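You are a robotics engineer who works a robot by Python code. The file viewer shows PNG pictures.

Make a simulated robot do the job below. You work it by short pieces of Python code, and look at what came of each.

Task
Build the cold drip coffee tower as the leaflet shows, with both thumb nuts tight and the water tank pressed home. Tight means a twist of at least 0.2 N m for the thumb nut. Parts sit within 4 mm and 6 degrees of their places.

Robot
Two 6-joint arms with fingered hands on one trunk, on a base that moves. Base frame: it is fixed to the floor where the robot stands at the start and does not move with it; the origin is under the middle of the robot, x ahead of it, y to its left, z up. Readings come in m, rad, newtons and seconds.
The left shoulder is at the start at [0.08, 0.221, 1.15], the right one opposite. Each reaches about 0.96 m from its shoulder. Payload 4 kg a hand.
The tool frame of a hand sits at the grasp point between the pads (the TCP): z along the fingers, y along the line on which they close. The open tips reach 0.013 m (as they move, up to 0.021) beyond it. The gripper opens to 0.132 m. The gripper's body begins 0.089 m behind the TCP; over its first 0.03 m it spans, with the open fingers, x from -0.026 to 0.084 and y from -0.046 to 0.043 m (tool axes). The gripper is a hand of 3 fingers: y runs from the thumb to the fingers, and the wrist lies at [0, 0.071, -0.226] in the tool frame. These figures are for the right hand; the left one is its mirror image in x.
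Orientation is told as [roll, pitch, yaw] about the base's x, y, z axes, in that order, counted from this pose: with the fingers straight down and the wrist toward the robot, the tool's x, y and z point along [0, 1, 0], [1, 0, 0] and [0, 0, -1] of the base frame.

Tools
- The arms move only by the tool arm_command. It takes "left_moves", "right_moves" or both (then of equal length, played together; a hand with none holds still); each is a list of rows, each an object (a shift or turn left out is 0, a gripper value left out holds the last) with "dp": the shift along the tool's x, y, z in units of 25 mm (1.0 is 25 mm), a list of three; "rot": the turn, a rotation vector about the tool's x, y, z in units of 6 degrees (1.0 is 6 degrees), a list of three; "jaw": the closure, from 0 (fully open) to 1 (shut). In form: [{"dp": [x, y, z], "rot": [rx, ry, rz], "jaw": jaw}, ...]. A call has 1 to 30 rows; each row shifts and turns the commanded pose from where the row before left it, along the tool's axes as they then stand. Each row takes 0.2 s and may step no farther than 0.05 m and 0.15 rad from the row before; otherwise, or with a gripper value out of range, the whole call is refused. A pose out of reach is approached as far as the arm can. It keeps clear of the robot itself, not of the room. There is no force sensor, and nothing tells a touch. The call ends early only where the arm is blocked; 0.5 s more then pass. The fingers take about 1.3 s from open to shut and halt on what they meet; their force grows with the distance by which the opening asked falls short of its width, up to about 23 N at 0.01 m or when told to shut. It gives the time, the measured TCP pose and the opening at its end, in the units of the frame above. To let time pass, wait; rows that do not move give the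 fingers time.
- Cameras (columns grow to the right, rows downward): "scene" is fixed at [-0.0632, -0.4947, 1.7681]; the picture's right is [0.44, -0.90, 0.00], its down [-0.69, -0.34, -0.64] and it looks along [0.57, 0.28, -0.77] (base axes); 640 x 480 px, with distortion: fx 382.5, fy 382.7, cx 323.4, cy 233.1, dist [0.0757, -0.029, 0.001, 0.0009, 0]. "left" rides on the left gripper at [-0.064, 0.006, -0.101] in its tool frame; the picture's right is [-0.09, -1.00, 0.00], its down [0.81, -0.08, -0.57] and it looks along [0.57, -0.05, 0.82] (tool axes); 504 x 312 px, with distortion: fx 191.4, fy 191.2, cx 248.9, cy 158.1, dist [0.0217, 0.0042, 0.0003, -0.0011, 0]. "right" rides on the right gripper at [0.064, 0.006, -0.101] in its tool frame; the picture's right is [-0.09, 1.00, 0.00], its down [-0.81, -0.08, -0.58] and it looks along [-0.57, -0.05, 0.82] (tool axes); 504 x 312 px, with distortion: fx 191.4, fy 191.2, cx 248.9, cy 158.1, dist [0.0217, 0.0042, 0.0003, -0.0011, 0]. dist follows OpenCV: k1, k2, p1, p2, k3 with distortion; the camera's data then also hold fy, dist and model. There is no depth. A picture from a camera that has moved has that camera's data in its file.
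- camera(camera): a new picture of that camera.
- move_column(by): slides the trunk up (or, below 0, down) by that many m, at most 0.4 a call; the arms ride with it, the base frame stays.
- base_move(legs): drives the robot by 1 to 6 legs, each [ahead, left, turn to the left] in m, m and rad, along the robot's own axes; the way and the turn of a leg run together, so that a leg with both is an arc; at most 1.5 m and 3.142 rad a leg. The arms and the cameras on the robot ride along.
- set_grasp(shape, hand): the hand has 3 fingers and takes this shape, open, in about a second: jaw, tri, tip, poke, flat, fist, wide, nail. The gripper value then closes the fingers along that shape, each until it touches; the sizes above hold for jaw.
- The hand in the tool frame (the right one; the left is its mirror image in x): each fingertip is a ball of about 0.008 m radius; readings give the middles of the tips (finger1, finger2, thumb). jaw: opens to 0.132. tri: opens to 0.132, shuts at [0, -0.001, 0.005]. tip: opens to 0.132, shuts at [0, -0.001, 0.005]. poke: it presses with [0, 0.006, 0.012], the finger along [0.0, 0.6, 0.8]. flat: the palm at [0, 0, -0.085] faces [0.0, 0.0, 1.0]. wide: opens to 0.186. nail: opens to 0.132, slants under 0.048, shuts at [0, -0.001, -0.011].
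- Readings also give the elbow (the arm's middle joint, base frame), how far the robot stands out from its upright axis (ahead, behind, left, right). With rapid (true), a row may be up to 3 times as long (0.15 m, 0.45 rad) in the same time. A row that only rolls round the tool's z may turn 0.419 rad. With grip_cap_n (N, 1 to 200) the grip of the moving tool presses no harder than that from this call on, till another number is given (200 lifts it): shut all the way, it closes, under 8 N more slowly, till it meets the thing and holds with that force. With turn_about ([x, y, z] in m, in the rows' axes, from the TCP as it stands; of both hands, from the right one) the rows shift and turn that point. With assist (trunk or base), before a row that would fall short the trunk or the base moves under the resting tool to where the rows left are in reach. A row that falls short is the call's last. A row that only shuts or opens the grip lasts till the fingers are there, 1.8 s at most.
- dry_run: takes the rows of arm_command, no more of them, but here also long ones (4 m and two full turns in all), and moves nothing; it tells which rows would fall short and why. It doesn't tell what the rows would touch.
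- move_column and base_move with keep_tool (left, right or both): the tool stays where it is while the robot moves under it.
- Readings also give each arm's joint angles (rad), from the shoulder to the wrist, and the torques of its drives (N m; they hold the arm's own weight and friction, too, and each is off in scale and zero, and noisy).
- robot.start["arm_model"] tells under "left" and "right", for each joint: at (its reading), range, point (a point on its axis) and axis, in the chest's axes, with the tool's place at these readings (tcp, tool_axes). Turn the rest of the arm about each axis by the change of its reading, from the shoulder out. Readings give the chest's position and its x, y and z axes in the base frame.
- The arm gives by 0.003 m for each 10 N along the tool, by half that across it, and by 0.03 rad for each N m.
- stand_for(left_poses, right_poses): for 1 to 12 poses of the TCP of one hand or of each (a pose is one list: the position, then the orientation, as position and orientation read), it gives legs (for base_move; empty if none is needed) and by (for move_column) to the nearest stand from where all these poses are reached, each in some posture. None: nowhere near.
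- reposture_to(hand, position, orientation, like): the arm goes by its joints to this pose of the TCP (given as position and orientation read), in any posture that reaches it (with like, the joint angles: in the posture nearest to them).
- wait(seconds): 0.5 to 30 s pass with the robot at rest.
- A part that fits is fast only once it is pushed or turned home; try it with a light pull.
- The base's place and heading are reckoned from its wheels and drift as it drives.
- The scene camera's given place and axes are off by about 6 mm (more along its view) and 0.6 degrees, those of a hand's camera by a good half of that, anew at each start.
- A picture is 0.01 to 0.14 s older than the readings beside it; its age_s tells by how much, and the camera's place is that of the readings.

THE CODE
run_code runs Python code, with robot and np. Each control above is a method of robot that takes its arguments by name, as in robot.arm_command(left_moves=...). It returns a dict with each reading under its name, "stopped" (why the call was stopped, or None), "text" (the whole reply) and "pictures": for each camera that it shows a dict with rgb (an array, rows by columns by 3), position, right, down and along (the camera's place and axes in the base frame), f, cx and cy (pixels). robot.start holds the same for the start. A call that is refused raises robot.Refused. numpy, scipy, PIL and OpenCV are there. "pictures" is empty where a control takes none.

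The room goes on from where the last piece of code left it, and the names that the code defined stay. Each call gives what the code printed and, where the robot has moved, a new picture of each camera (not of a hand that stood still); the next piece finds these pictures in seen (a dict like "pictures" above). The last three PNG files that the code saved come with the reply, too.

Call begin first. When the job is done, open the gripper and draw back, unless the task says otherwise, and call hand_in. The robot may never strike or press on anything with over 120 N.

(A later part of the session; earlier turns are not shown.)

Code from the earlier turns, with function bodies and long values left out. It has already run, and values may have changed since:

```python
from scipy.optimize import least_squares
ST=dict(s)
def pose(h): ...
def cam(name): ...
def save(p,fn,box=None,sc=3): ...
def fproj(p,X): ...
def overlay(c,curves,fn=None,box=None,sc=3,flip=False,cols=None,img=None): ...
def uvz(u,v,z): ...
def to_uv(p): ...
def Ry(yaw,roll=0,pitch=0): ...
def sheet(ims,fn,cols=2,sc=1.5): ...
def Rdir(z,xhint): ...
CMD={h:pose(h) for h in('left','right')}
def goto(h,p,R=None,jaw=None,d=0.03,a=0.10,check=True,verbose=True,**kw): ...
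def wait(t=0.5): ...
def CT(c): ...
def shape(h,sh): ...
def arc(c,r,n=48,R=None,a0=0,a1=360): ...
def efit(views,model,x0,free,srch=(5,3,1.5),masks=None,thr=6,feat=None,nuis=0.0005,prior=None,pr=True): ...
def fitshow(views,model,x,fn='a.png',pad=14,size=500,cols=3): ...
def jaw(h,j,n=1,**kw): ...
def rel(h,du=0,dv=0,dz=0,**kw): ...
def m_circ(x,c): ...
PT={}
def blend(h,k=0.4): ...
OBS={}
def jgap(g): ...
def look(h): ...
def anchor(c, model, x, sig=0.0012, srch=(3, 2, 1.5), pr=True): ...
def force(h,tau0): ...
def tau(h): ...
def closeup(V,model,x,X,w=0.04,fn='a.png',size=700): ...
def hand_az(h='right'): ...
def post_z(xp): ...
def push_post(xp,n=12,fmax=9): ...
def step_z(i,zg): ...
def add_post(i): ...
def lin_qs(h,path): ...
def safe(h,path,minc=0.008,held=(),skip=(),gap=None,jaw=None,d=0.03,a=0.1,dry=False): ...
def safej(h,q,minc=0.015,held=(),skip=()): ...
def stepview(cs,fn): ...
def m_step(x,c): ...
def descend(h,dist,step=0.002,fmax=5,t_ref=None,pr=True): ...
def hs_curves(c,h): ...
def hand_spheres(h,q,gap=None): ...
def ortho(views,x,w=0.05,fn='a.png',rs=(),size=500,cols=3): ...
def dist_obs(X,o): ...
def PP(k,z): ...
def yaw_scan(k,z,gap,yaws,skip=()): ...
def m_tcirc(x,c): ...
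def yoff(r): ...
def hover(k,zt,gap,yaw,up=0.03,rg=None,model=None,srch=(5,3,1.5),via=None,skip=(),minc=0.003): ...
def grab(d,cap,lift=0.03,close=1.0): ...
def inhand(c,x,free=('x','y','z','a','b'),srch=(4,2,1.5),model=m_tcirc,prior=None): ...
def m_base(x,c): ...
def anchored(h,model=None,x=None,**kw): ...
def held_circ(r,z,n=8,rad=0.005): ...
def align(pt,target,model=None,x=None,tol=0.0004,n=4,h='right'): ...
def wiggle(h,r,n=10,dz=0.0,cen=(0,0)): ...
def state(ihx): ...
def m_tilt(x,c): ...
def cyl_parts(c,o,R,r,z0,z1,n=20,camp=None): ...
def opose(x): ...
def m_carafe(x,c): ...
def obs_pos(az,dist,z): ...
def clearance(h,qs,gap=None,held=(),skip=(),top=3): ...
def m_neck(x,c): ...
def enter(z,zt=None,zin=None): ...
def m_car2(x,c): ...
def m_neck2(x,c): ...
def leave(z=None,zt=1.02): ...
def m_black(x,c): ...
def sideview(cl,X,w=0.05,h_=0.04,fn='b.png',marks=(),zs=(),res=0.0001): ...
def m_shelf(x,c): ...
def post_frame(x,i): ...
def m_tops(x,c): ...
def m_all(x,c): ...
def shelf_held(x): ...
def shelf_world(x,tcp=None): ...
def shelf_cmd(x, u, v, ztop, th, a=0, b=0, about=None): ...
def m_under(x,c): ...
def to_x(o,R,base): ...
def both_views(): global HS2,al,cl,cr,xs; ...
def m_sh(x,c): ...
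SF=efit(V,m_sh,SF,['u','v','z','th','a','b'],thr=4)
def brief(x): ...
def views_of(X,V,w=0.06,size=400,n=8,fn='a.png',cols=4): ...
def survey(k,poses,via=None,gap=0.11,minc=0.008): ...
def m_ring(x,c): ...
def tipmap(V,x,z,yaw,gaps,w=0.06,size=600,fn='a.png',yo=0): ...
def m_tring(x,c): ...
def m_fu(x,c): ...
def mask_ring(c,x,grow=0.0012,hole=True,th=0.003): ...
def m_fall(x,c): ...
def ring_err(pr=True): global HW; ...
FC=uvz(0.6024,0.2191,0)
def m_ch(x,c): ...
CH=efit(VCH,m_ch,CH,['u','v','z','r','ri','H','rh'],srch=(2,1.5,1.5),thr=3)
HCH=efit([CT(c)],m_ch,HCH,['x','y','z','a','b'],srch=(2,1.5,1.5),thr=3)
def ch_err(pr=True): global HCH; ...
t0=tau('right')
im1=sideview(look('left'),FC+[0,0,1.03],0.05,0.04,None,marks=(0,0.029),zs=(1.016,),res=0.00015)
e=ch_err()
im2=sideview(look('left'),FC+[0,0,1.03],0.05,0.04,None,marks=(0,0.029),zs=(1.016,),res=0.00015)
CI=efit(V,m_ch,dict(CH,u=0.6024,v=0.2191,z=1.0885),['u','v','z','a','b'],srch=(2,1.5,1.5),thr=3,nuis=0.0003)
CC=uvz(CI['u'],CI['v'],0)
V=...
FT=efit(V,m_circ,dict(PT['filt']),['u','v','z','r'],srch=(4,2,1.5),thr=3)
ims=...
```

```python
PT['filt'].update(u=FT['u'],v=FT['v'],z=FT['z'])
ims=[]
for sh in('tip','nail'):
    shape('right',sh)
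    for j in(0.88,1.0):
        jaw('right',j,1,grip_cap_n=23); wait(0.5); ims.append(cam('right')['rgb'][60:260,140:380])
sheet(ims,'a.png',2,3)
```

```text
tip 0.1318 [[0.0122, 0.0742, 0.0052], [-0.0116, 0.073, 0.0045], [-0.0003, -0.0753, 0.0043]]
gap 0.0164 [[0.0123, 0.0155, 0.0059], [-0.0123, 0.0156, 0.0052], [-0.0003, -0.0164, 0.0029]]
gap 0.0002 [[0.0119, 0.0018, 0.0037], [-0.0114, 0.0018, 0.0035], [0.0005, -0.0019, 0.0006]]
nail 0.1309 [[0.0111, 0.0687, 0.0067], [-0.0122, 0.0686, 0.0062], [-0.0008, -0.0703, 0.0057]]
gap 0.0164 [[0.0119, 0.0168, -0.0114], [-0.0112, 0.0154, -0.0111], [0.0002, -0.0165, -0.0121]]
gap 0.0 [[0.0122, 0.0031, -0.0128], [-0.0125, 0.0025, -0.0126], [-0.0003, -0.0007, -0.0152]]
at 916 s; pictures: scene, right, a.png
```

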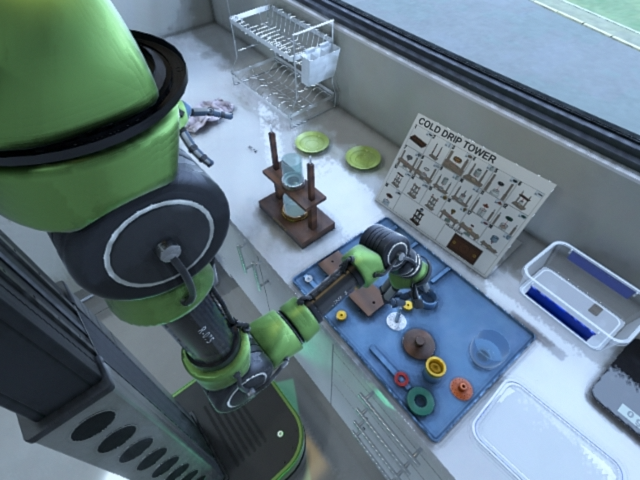

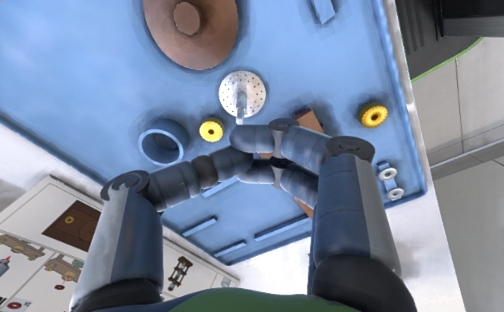

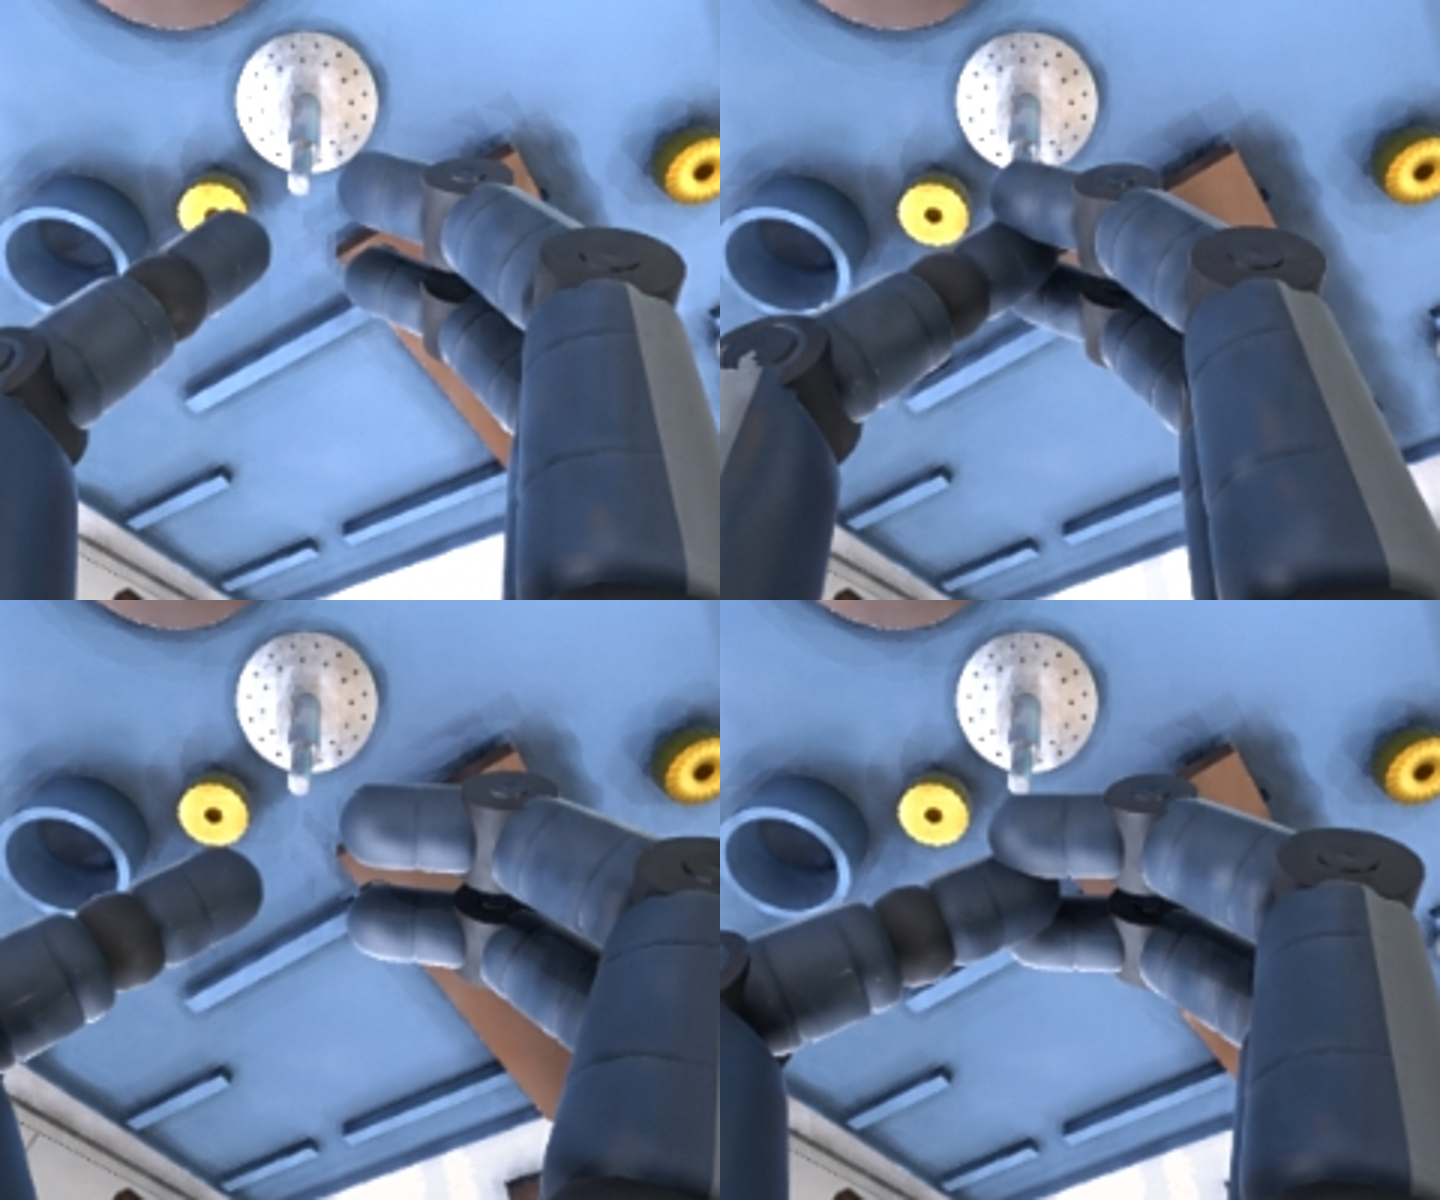

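```python
shape('right','jaw'); jaw('right',jgap(0.022),1)
def m_fi(x,c):
    o,R=opose(x); P=cyl_parts(c,o,R,0.0045,0.018,0.044,16); P2=cyl_parts(c,o,R,0.0027,0.05,0.066,12)
    return [arc(o,0.025,48,R),P['s1'],P['s2'],P2['s1'],P2['s2']]
R=Ry(150); ptP=np.array([0.006,0,0])
safe('right',[(PP('filt',0.946)-R@ptP,R)],minc=0.003,d=0.01); wait(0.6)
c=look('right'); x2=efit([c],m_circ,FT,['u','v','z'],srch=(3,2,1.5),thr=3); x2.update(a=0,b=0); fitshow([c],m_fi,x2,'a.png',size=700,pad=25)
d=uvz(x2['u'],x2['v'],x2['z']+0.0675-0.0055+0.0045)-R@ptP-c['tcp'][0]; print(to_uv(d)*1e3)
```

```text
jaw 0.1286 [[0.0125, 0.0705, 0.0079], [-0.012, 0.0674, 0.0066], [0.0006, -0.0706, 0.0052]]
gap 0.022 [[0.0123, 0.0193, 0.0047], [-0.0124, 0.0183, 0.0049], [0.0, -0.0188, 0.0042]]
[('t_stem', 'tip', 0.013), ('t_top', 'tip', 0.064), ('t_nut2', 'tip', 0.064)] margin 0.48
r uvz [ 0.586  -0.2334  0.9462] rpy [  0.2  -0.2 150. ] gap 0.0236 q [-0.03 -0.06  1.74 -0.39 -1.1  -2.52] res [-1.3  1.7  0.2] [-0.11  0.26  0.04]
{'u': 0.584, 'v': -0.2395, 'z': 0.8573} n [40] mad [0.09]
[  0.0259  -0.722  -22.4791]
at 922 s; pictures: scene, right, a.png
```

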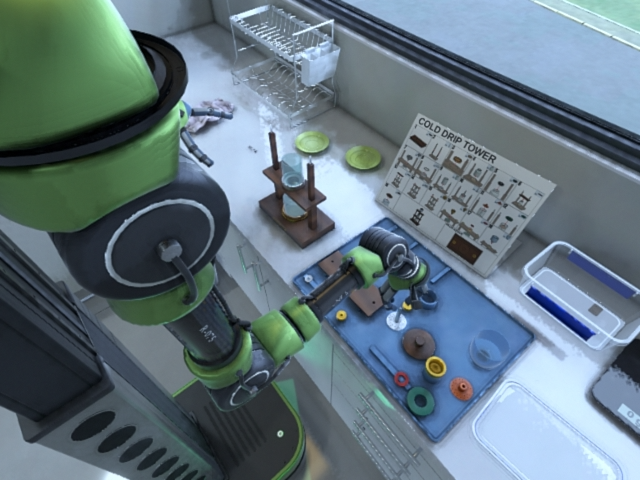

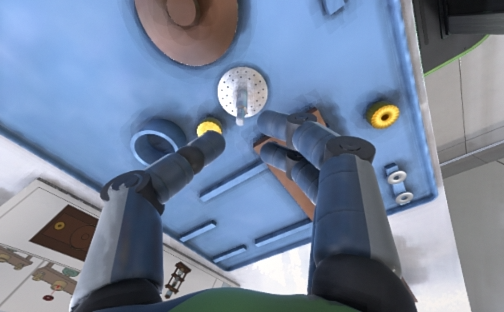

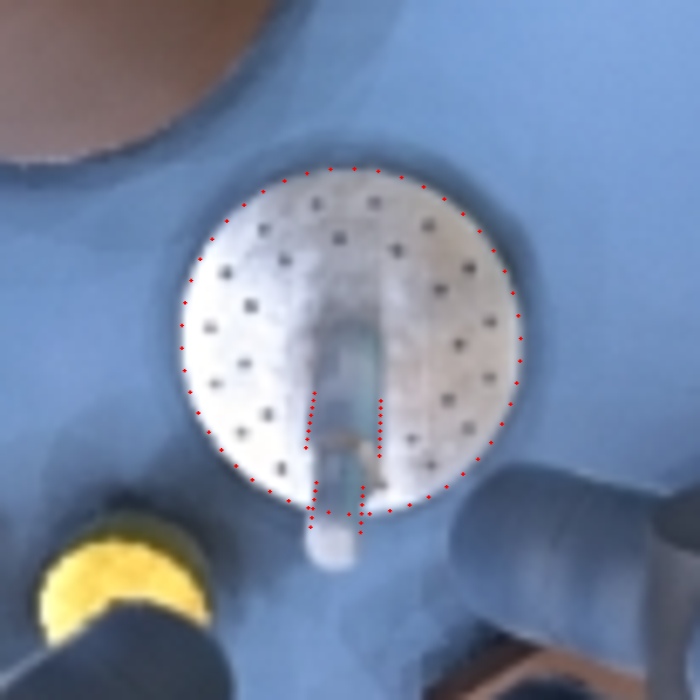

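```python
goto('right',CMD['right'][0]+[d[0],d[1],0],verbose=False); goto('right',CMD['right'][0]+[0,0,d[2]],d=0.006); wait(0.6); c1=look('right')
HFI=dict(x=0.006,y=0,z=0.0665,a=0,b=0,r=0.025)
HFI=efit([CT(c1)],m_fi,HFI,['x','y','z'],srch=(3,2,1.5),thr=3)
if abs(HFI['x']-0.006)<0.0012 and abs(HFI['y'])<0.0012:
    jaw('right',1.0,4,grip_cap_n=5); wait(0.5); c2=look('right'); rel('right',0,0,0.015,d=0.005); wait(0.5); c3=look('right'); print(ST['right_fingertips'])
    sheet([c['rgb'][50:190,170:320] for c in(c1,c2,c3)],'b.png',3,4)
    for c in(c2,c3): HFI=efit([CT(c)],m_fi,HFI,['x','y','z','a','b'],srch=(4,2,1.5),thr=3)
    fitshow([CT(c3)],m_fi,HFI,'c.png',size=600,pad=25)
else: fitshow([CT(c1)],m_fi,HFI,'c.png',size=600,pad=25)
```

```text
r uvz [ 0.586  -0.2341  0.9239] rpy [  0.2  -0.2 150. ] gap 0.0236 q [-0.02 -0.06  1.68 -0.4  -1.04 -2.49] res [-0.7  1.1  0.3] [-0.07  0.16  0.02]
{'x': 0.0059, 'y': -0.0002, 'z': 0.0661} n [65] mad [0.13]
gap 0.0002 [[0.0122, 0.007, 0.0051], [-0.0121, 0.0031, 0.0042], [-0.0002, -0.0069, 0.0028]]
r uvz [ 0.5864 -0.2359  0.9384] rpy [  0.1  -0.2 150. ] gap 0.0002 q [-0.02 -0.06  1.72 -0.39 -1.08 -2.51] res [-0.3 -0.7 -0.2] [0.03 0.1  0.02]
[[0.0122, 0.007, 0.0051], [-0.0121, 0.0021, 0.0035], [-0.0002, -0.0069, 0.0028]]
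{'x': 0.0044, 'y': 0.0009, 'z': 0.0658, 'a': 0.0243, 'b': 0.0014} n [33] mad [0.03]
{'x': 0.0034, 'y': -0.0015, 'z': 0.066, 'a': 0.0732, 'b': -0.0417} n [31] mad [0.04]
at 928 s; pictures: scene, right, b.png, c.png
```

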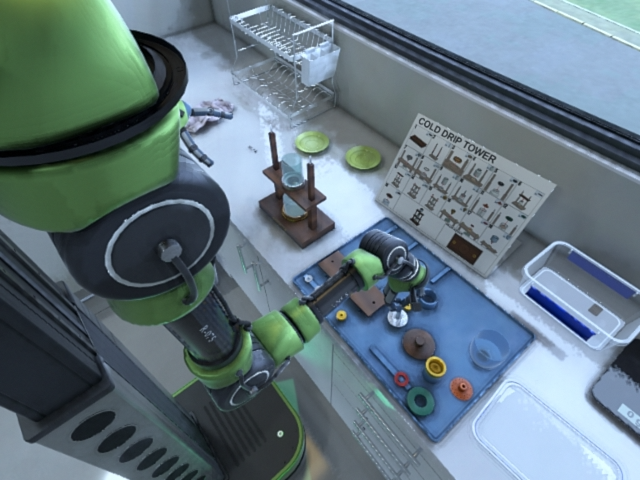

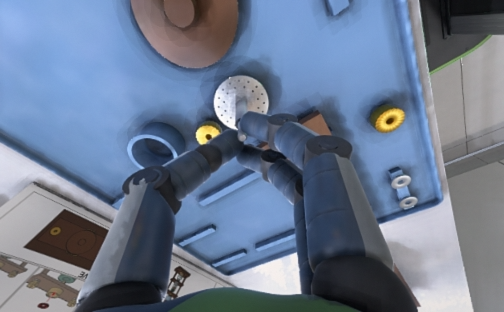

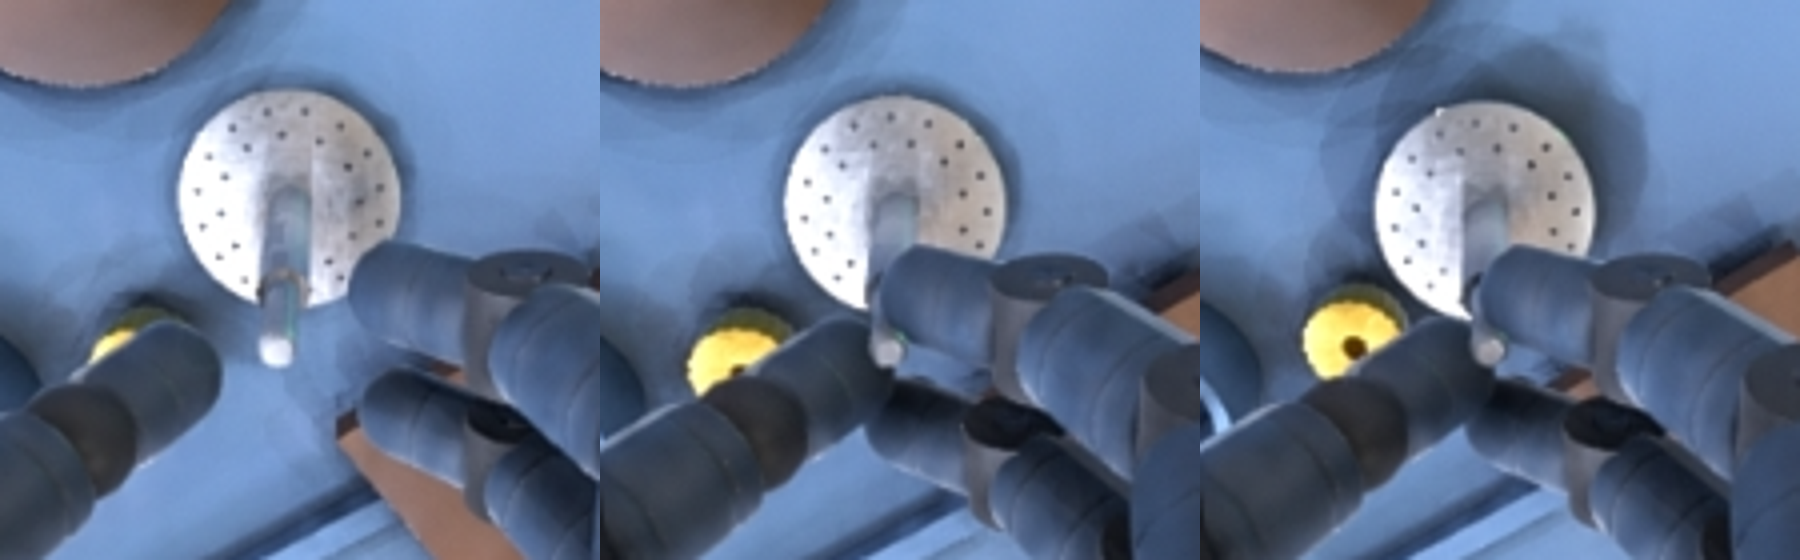

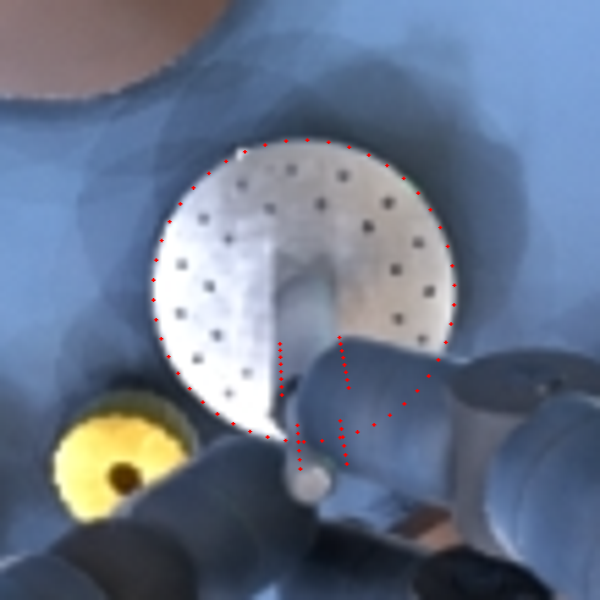

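```python
L=[c3]
for i in range(2): wait(4); L.append(look('right')); print(ST['right_fingertips'])
sheet([c['rgb'][50:190,170:320] for c in L],'b.png',3,4)
def m_fd(x,c):
    # disc of a filter that hangs from the pinch point
    top=np.array([0.0058,0.0003,0.004]); o=np.array([x['x'],x['y'],x['z']]); return [arc(o,0.025,48,Rdir((o-top)/np.linalg.norm(o-top),np.array([1.,0,0])))]
for c in L: HFD=efit([CT(c)],m_fd,dict(x=HFI['x'],y=HFI['y'],z=0.066),['x','y','z'],srch=(4,2,1.5),thr=3)
```

```text
[[0.0122, 0.007, 0.0051], [-0.0121, 0.0021, 0.0035], [0.0004, -0.008, 0.0035]]
[[0.0126, 0.0072, 0.0055], [-0.0121, 0.0021, 0.0035], [0.0004, -0.008, 0.0035]]
{'x': 0.0035, 'y': -0.0015, 'z': 0.0653} n [31] mad [0.12]
{'x': 0.0044, 'y': -0.0012, 'z': 0.0651} n [31] mad [0.12]
{'x': 0.0062, 'y': -0.0002, 'z': 0.0652} n [34] mad [0.09]
at 936 s; pictures: scene, b.png
```

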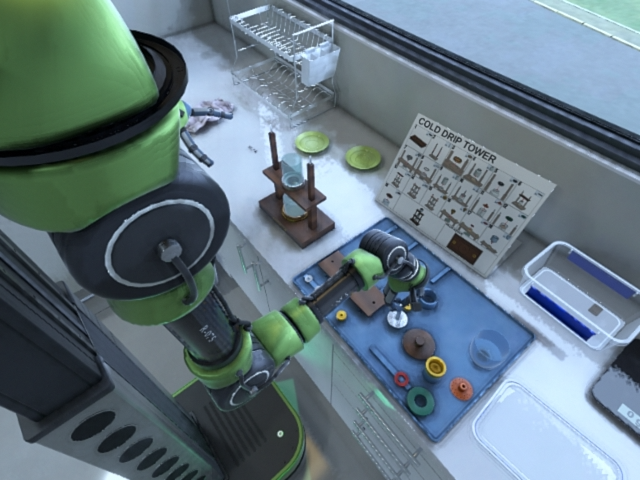

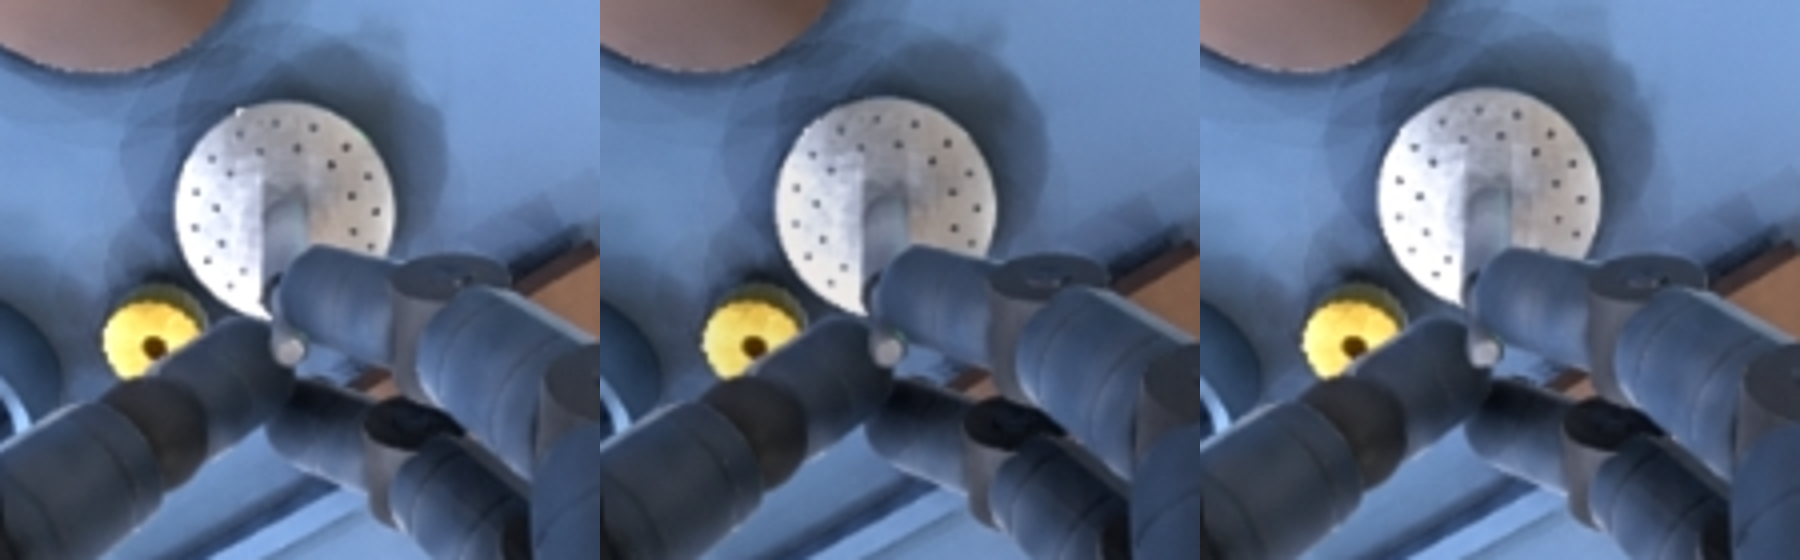

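```python
def ray_z(ct,uv,z):
    r=least_squares(lambda y:fproj(ct,np.array([y[0],y[1],z]))[0]-uv,[0,0],x_scale=0.001); return r.x
def blob(c,uv0,r=3):
    g=c['rgb'].astype(float)[...,0]; u,v=np.round(uv0).astype(int); P=g[v-r:v+r+1,u-r:u+r+1]; w=np.clip(P-0.6*P.max()-0.4*np.median(P),0,None); yy,xx=np.mgrid[-r:r+1,-r:r+1]; return np.array([u+(w*xx).sum()/w.sum(),v+(w*yy).sum()/w.sum()])
for c in [c1,c2]+L:
    uv=blob(c,[241.5,137.3],4); uv=blob(c,uv,4); print(uv.round(2),(ray_z(CT(c),uv,-0.0015)*1e3).round(2))
heldFi=held_circ(0.022,0.067,rad=0.003)
for yaw in(160,170,180):
    R=Ry(yaw); pth=[(PP('filt',1.0),Ry(150)),(uvz(0.53,0.0,1.17),R),(uvz(0.53,0.16,1.17),R),(uvz(0.55,0.21,1.17),R),(CC+[0,0,1.17]-R@ptP,R),(CC+[0,0,1.105]-R@ptP,R)]
    try: safe('right',pth[:-1],held=heldFi,skip=('t_filt','t_stem','counter'),gap=0.002,dry=True); safe('right',pth,skip=('t_filt','t_stem','counter'),gap=0.002,dry=True)
    except Exception as e: print(yaw,e)
```

```text
[237.55 138.24] [ 5.58 -0.98]
[241.86 137.68] [5.72 1.73]
[242.65 136.45] [6.53 2.32]
[241.96 137.17] [6.07 1.83]
[240.53 138.11] [5.49 0.87]
[('chamber', 'held', 0.012), ('t_nut2', 'held', 0.022), ('t_top', 'held', 0.028)] margin 0.13
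[('chamber', 'tip', 0.004), ('postu-1', 'dip', 0.04), ('postu1', 'dip', 0.042)] margin 0.13
[('chamber', 'held', 0.012), ('t_nut2', 'held', 0.022), ('t_top', 'held', 0.028)] margin 0.2
[('chamber', 'tip', 0.004), ('postu-1', 'dip', 0.039), ('postu1', 'dip', 0.048)] margin 0.2
[('chamber', 'held', 0.012), ('t_nut2', 'held', 0.022), ('t_top', 'held', 0.028)] margin 0.26
[('chamber', 'tip', 0.004), ('postu-1', 'cam', 0.036), ('postu1', 'tip', 0.05)] margin 0.26
at 936 s; pictures: none, as the robot has not moved
```

```python
for k in('t_filt','t_stem'): OBS.pop(k)
R=Ry(165); pth=[(CMD['right'][0]+[0,0,0.06],Ry(150)),(uvz(0.53,0.0,1.17),R),(uvz(0.53,0.16,1.17),R),(uvz(0.55,0.21,1.17),R),(CC+[0,0,1.17]-R@ptP,R)]
safe('right',pth,held=heldFi,skip=('counter',),gap=0.002,d=0.03); wait(0.5)
def fi_err():
    global HFD
    c=look('right'); HFD=efit([CT(c)],m_fd,{k:HFD[k] for k in 'xyz'},['x','y','z'],srch=(5,2,1.5),thr=3,prior=dict(z=0.0005))
    a=anchor(c,m_sh,SF); p,R=c['tcp']; p=p+a['position']-c['position']; e=CC+[0,0,1.0885]-(p+R@[HFD['x'],HFD['y'],HFD['z']]); print('err',to_uv(e).round(5)*1e3,ST['right_fingertips'])
    overlay(a,[arc(CC+[0,0,1.0885],0.029)[0],p+m_fd(HFD,None)[0][0]@R.T],'a.png',(170,50,320,190),5); return e
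e=fi_err(); sideview(look('left'),CC+[0,0,1.11],0.06,0.07,'b.png',marks=(0,0.025),zs=(1.0885,),res=0.00015);
```

```text
[('chamber', 'held', 0.012), ('t_nut2', 'held', 0.021), ('t_top', 'held', 0.027)] margin 0.17
r uvz [0.6051 0.2261 1.1707] rpy [  0.   -0.1 164.9] gap 0.0002 q [-0.88  0.66  1.38 -0.63 -1.68 -2.18] res [0.9 1.7 0.7] [ 0.01  0.06 -0.07]
{'x': 0.0047, 'y': -0.0014, 'z': 0.0655} n [31] mad [0.33]
anchor right [ 0.4  1.1 -0.6]
err [ -3.41  -1.76 -17.18] [[0.0126, 0.0072, 0.0055], [-0.0121, 0.0021, 0.0035], [0.0004, -0.008, 0.0035]]
picture right = [-0.821  -0.5709  0.    ]
at 942 s; pictures: scene, right, a.png, b.png
```

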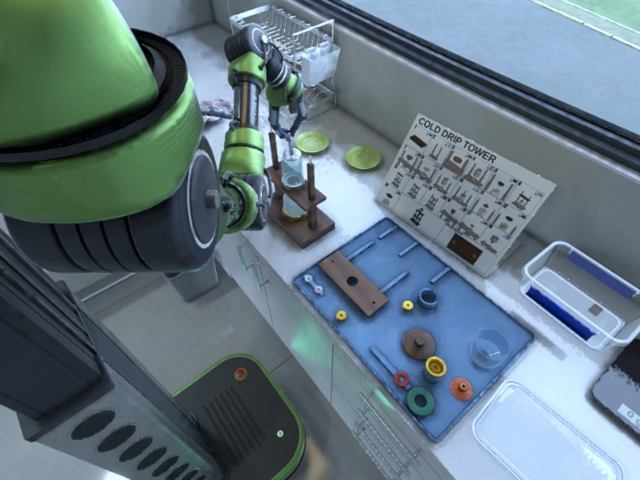

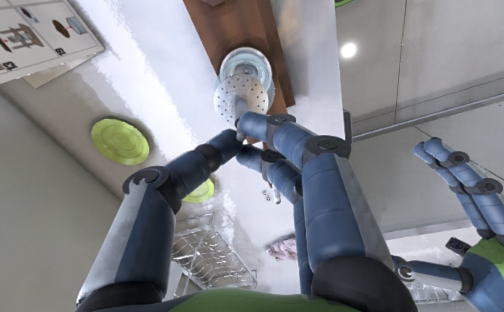

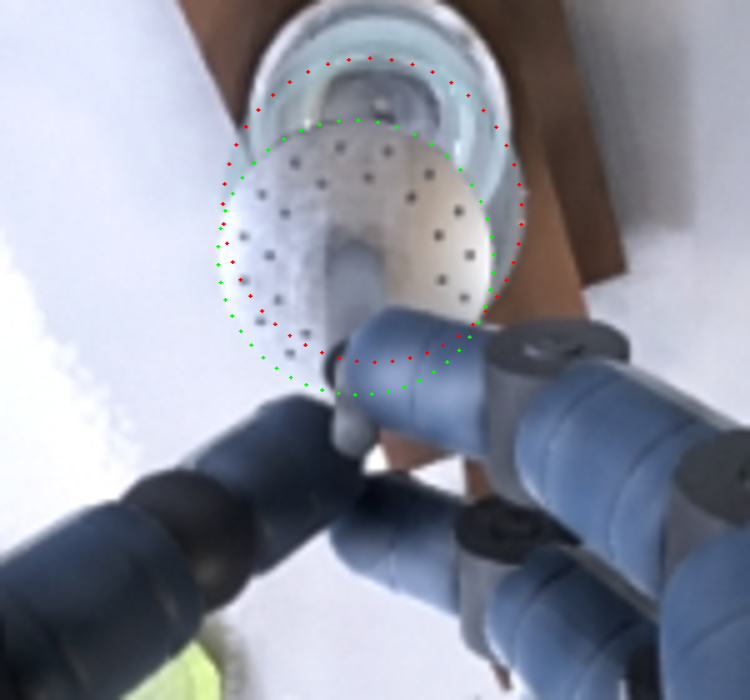

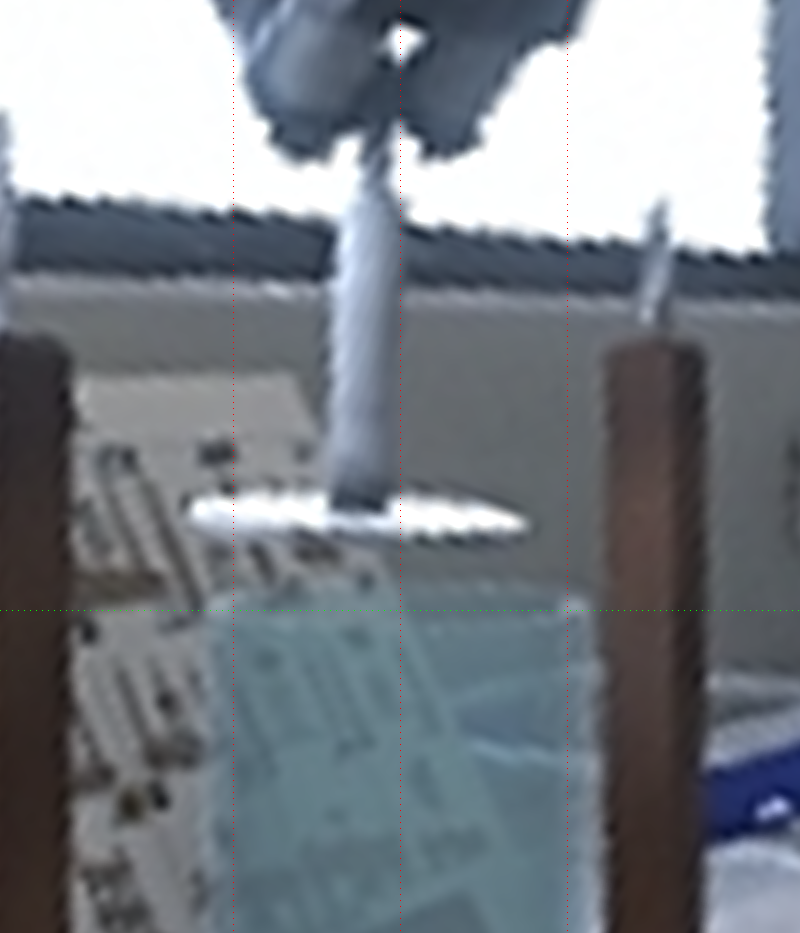

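```python
rel('right',-0.0041,-0.0042,-0.008,d=0.006,verbose=False); wait(0.5); HFD['z']=0.0675; HFD['x']-=0.001
e=fi_err(); sideview(look('left'),CC+[0,0,1.11],0.06,0.07,'b.png',marks=(0,0.025),zs=(1.0885,),res=0.00015); t0=tau('right')
```

```text
{'x': 0.0045, 'y': -0.0016, 'z': 0.0676} n [34] mad [0.19]
anchor right [0.2 0.7 0. ]
err [ 0.83  3.66 -7.91] [[0.0126, 0.0072, 0.0055], [-0.0121, 0.0021, 0.0035], [0.0004, -0.008, 0.0035]]
picture right = [-0.8205 -0.5717  0.    ]
at 944 s; pictures: scene, right, a.png, b.png
```

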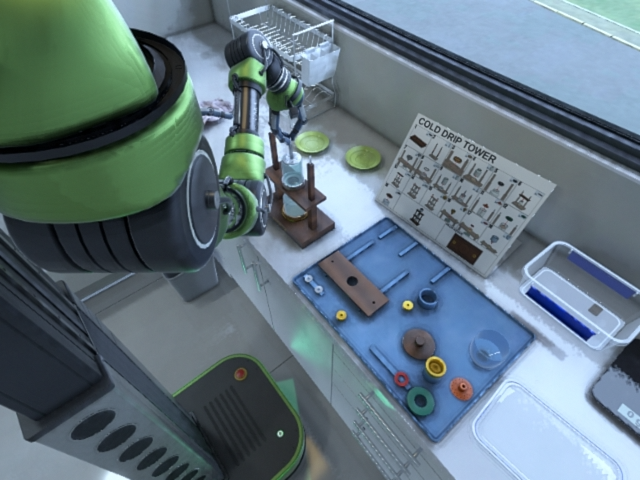

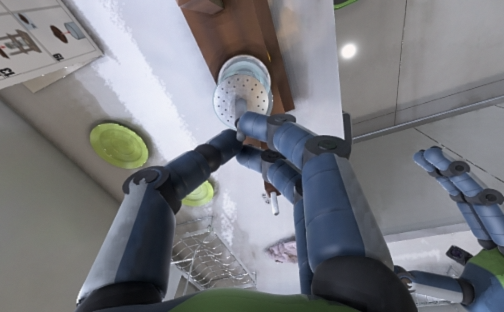

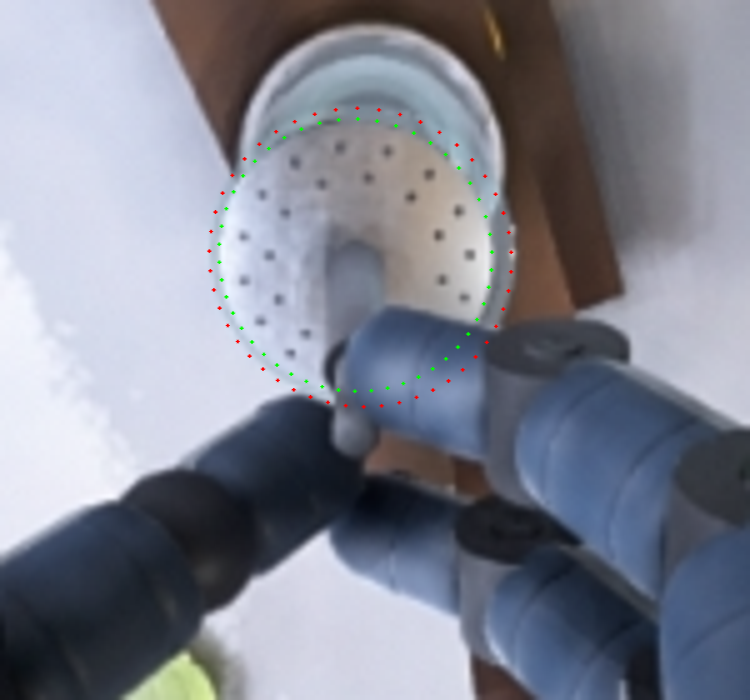

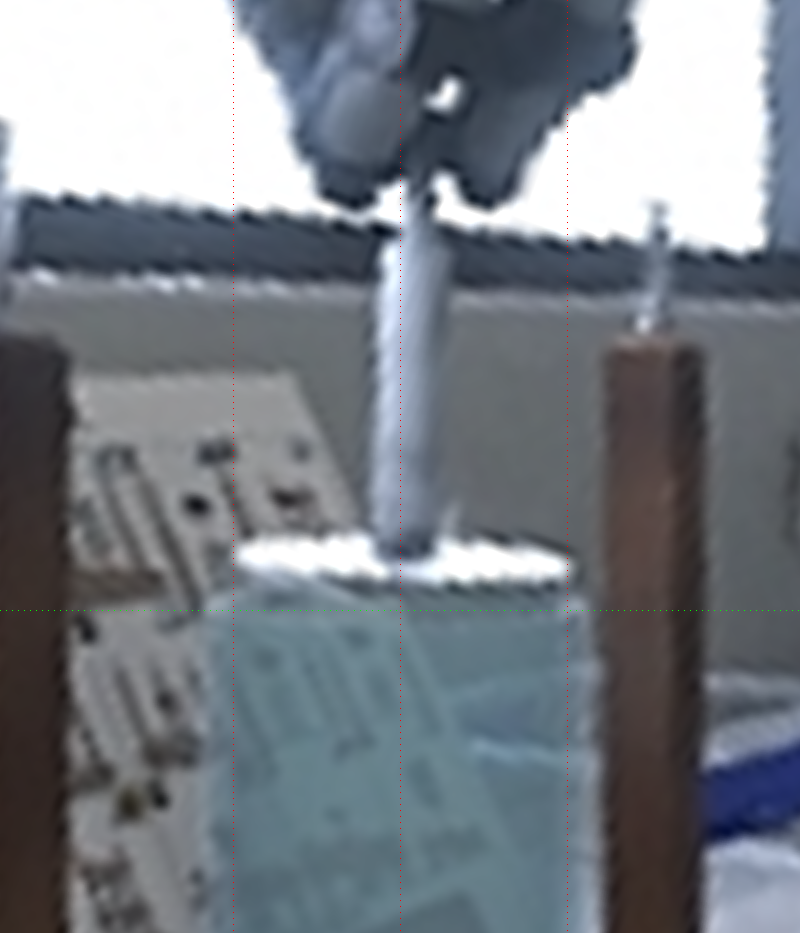

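```python
c=look('right'); a=anchor(c,m_sh,SF)
def m_fn(x,c): 
    o=uvz(x['u'],x['v'],1.0165); P=cyl_parts(c,o,np.eye(3),0.033,-0.001,0,40); return [P['near1']]
x=efit([a],m_fn,dict(u=0.6024,v=0.2191),['u','v'],srch=(3,2,1.5),thr=4)
overlay(a,[arc(CC+[0,0,1.0885],0.029)[0],arc(FC+[0,0,1.0165],0.033)[0],np.vstack([l[0] for l in m_sh(SF,a)])],'a.png',(180,20,310,150),8)
overlay(a,[],'c.png',(180,20,310,150),8);
```

```text
anchor right [ 0.2  0.7 -0. ]
{'u': 0.602, 'v': 0.2183} n [40] mad [0.11]
at 944 s; pictures: a.png, c.png
```

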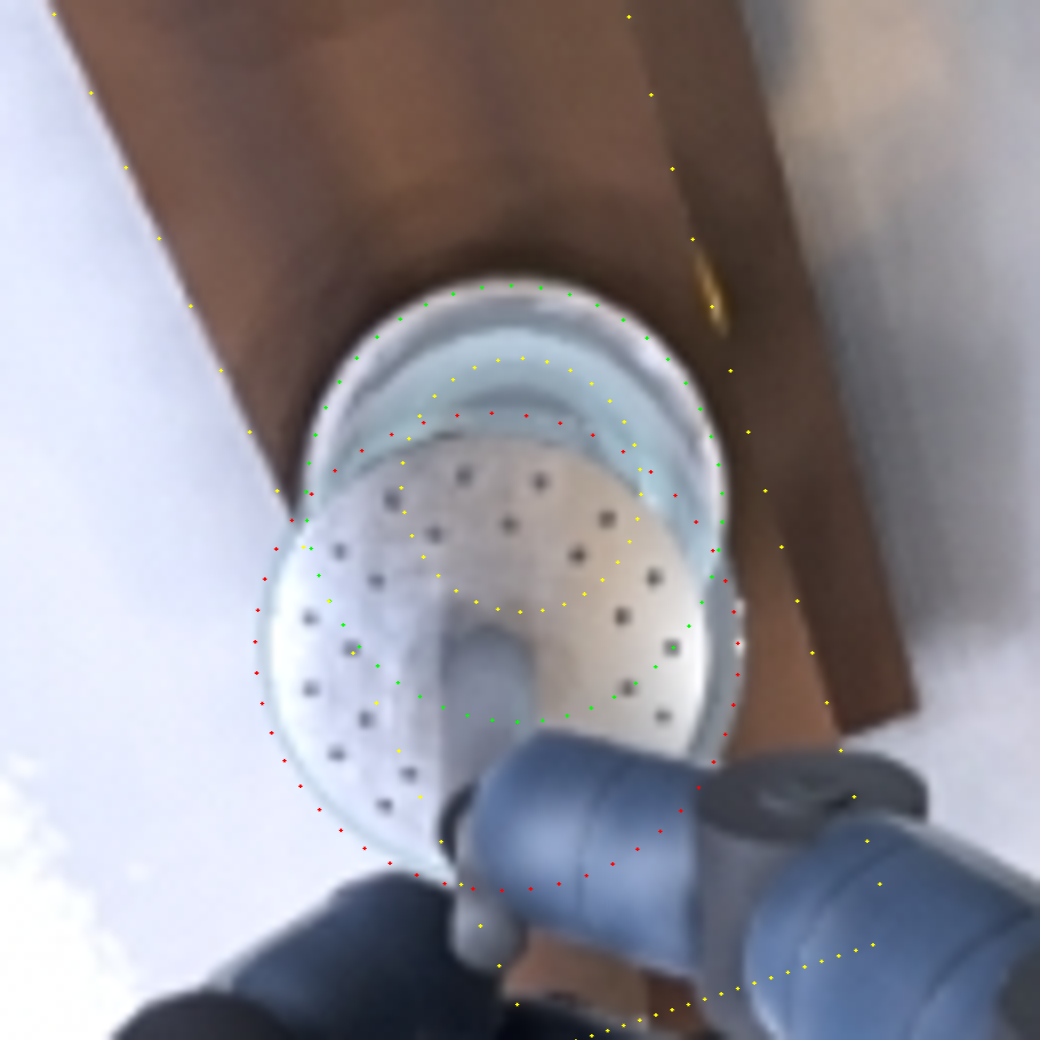

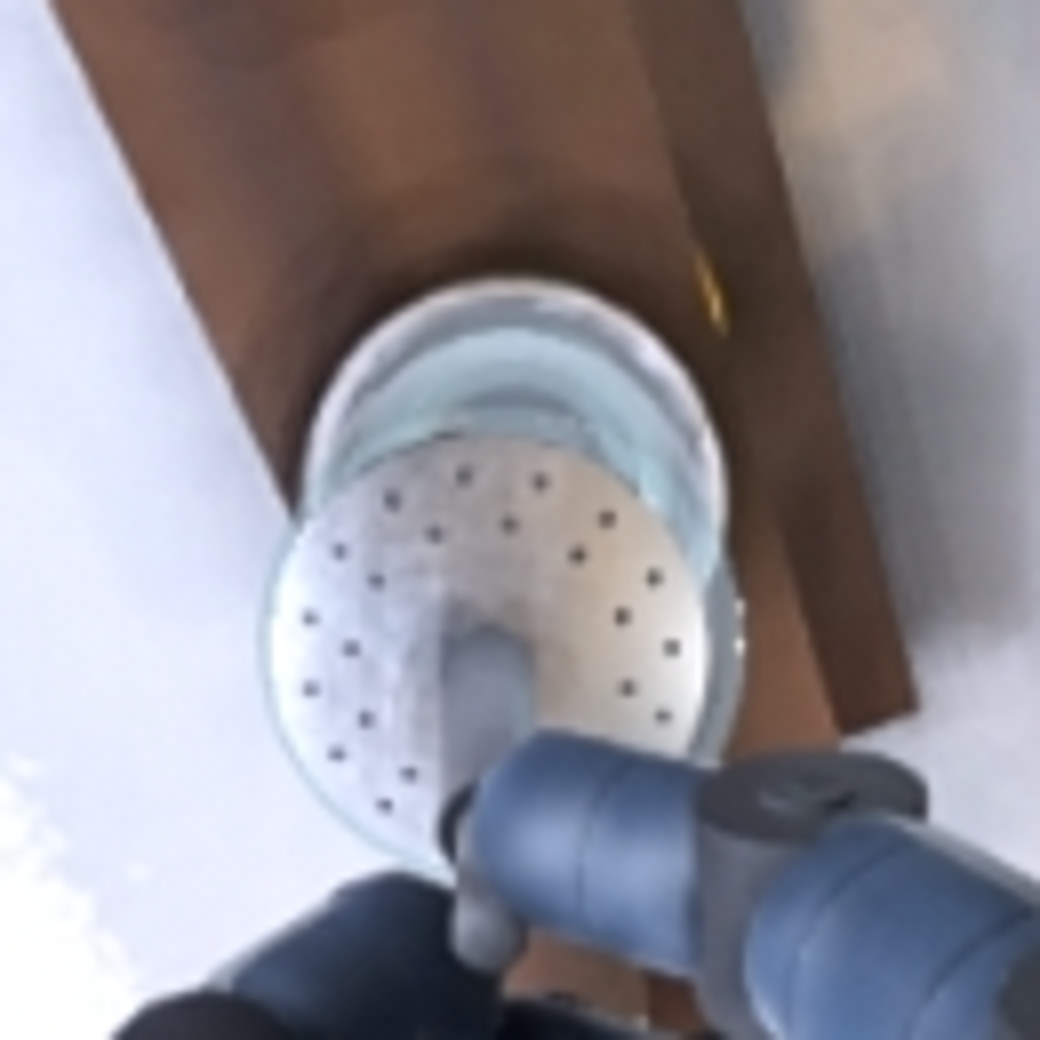

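```python
rel('right',0.0003,0.0022,-0.002,d=0.003,verbose=False); rel('right',0,0,-0.012,d=0.003,verbose=False); wait(0.5)
e=fi_err(); sideview(look('left'),CC+[0,0,1.10],0.06,0.07,'b.png',marks=(0,0.025),zs=(1.0885,),res=0.00015); print(force('right',t0))
```

```text
{'x': 0.0038, 'y': -0.0016, 'z': 0.0674} n [33] mad [0.14]
anchor right [ 0.3  0.6 -0.4]
err [1.49 2.41 8.14] [[0.0126, 0.0072, 0.0055], [-0.0121, 0.0021, 0.0035], [0.0004, -0.008, 0.0035]]
picture right = [-0.8205 -0.5717  0.    ]
[-0.1 -0.1  0.4]
at 946 s; pictures: scene, right, a.png, b.png
```

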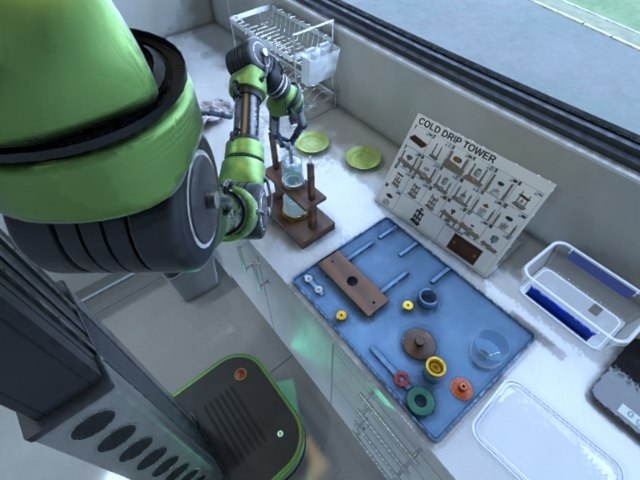

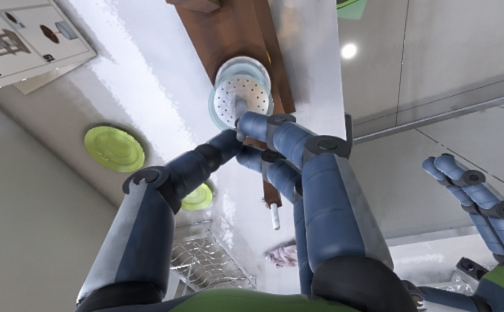

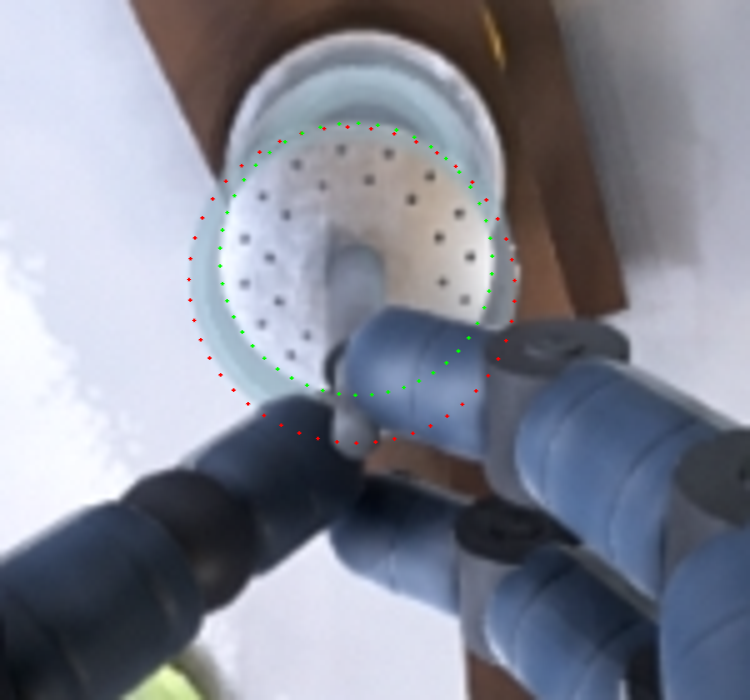

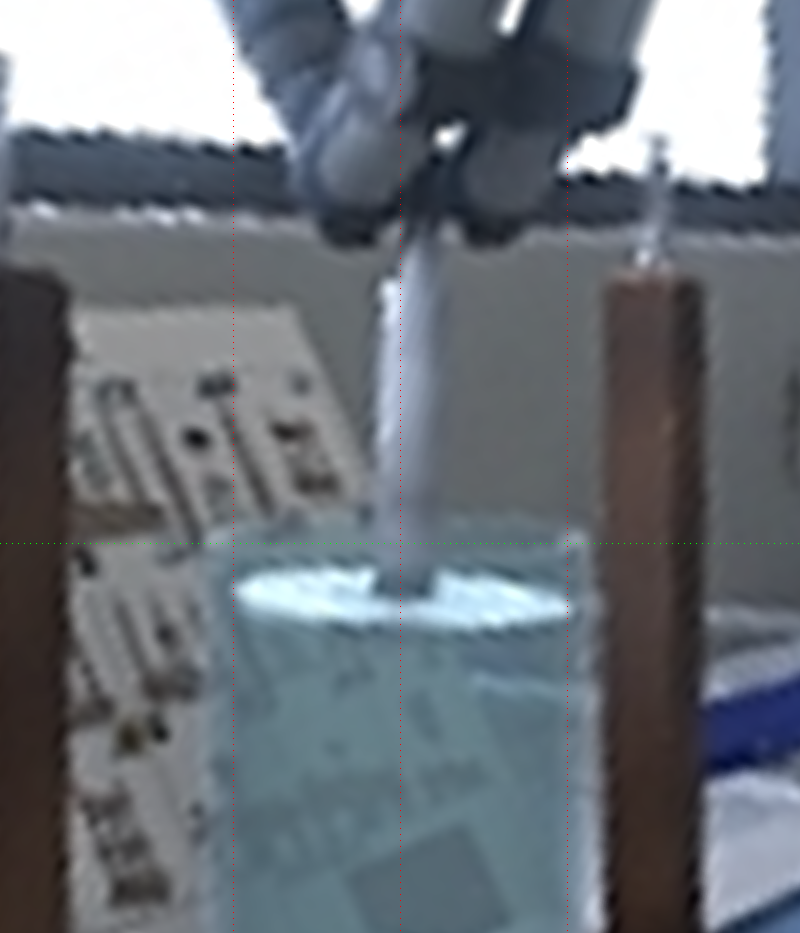

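```python
rel('right',0.001,0.0015,0,d=0.003,verbose=False)
z=pose('right')[0][2]; print(z,CMD['right'][0][2])
descend('right',CMD['right'][0][2]-1.104,0.015,2,t0); descend('right',0.004,0.002,1.2,t0)
c=look('right'); save(c,'a.png',(170,50,320,220),5); sideview(look('left'),CC+[0,0,1.065],0.06,0.07,'b.png',marks=(0,0.025),zs=(1.0885,1.0115),res=0.00015);
```

```text
1.1491 1.1482800000000009
down 15.0 z 1.1348 F [-0.5 -0.3  0.7] res [-0.  -1.   1.5]
down 30.0 z 1.119 F [-0.2 -0.  -0.3] res [ 0.3 -1.3  0.7]
down 44.3 z 1.1044 F [ 0.  -0.2  0.5] res [-0.7 -1.8  0.4]
down 2.0 z 1.1027 F [-0.2 -0.5  0.4] res [-1.  -0.7  0.7]
down 4.0 z 1.1004 F [-0.4 -0.3  0.5] res [-0.3 -1.2  0.4]
picture right = [-0.8205 -0.5717  0.    ]
at 954 s; pictures: scene, right, a.png, b.png
```

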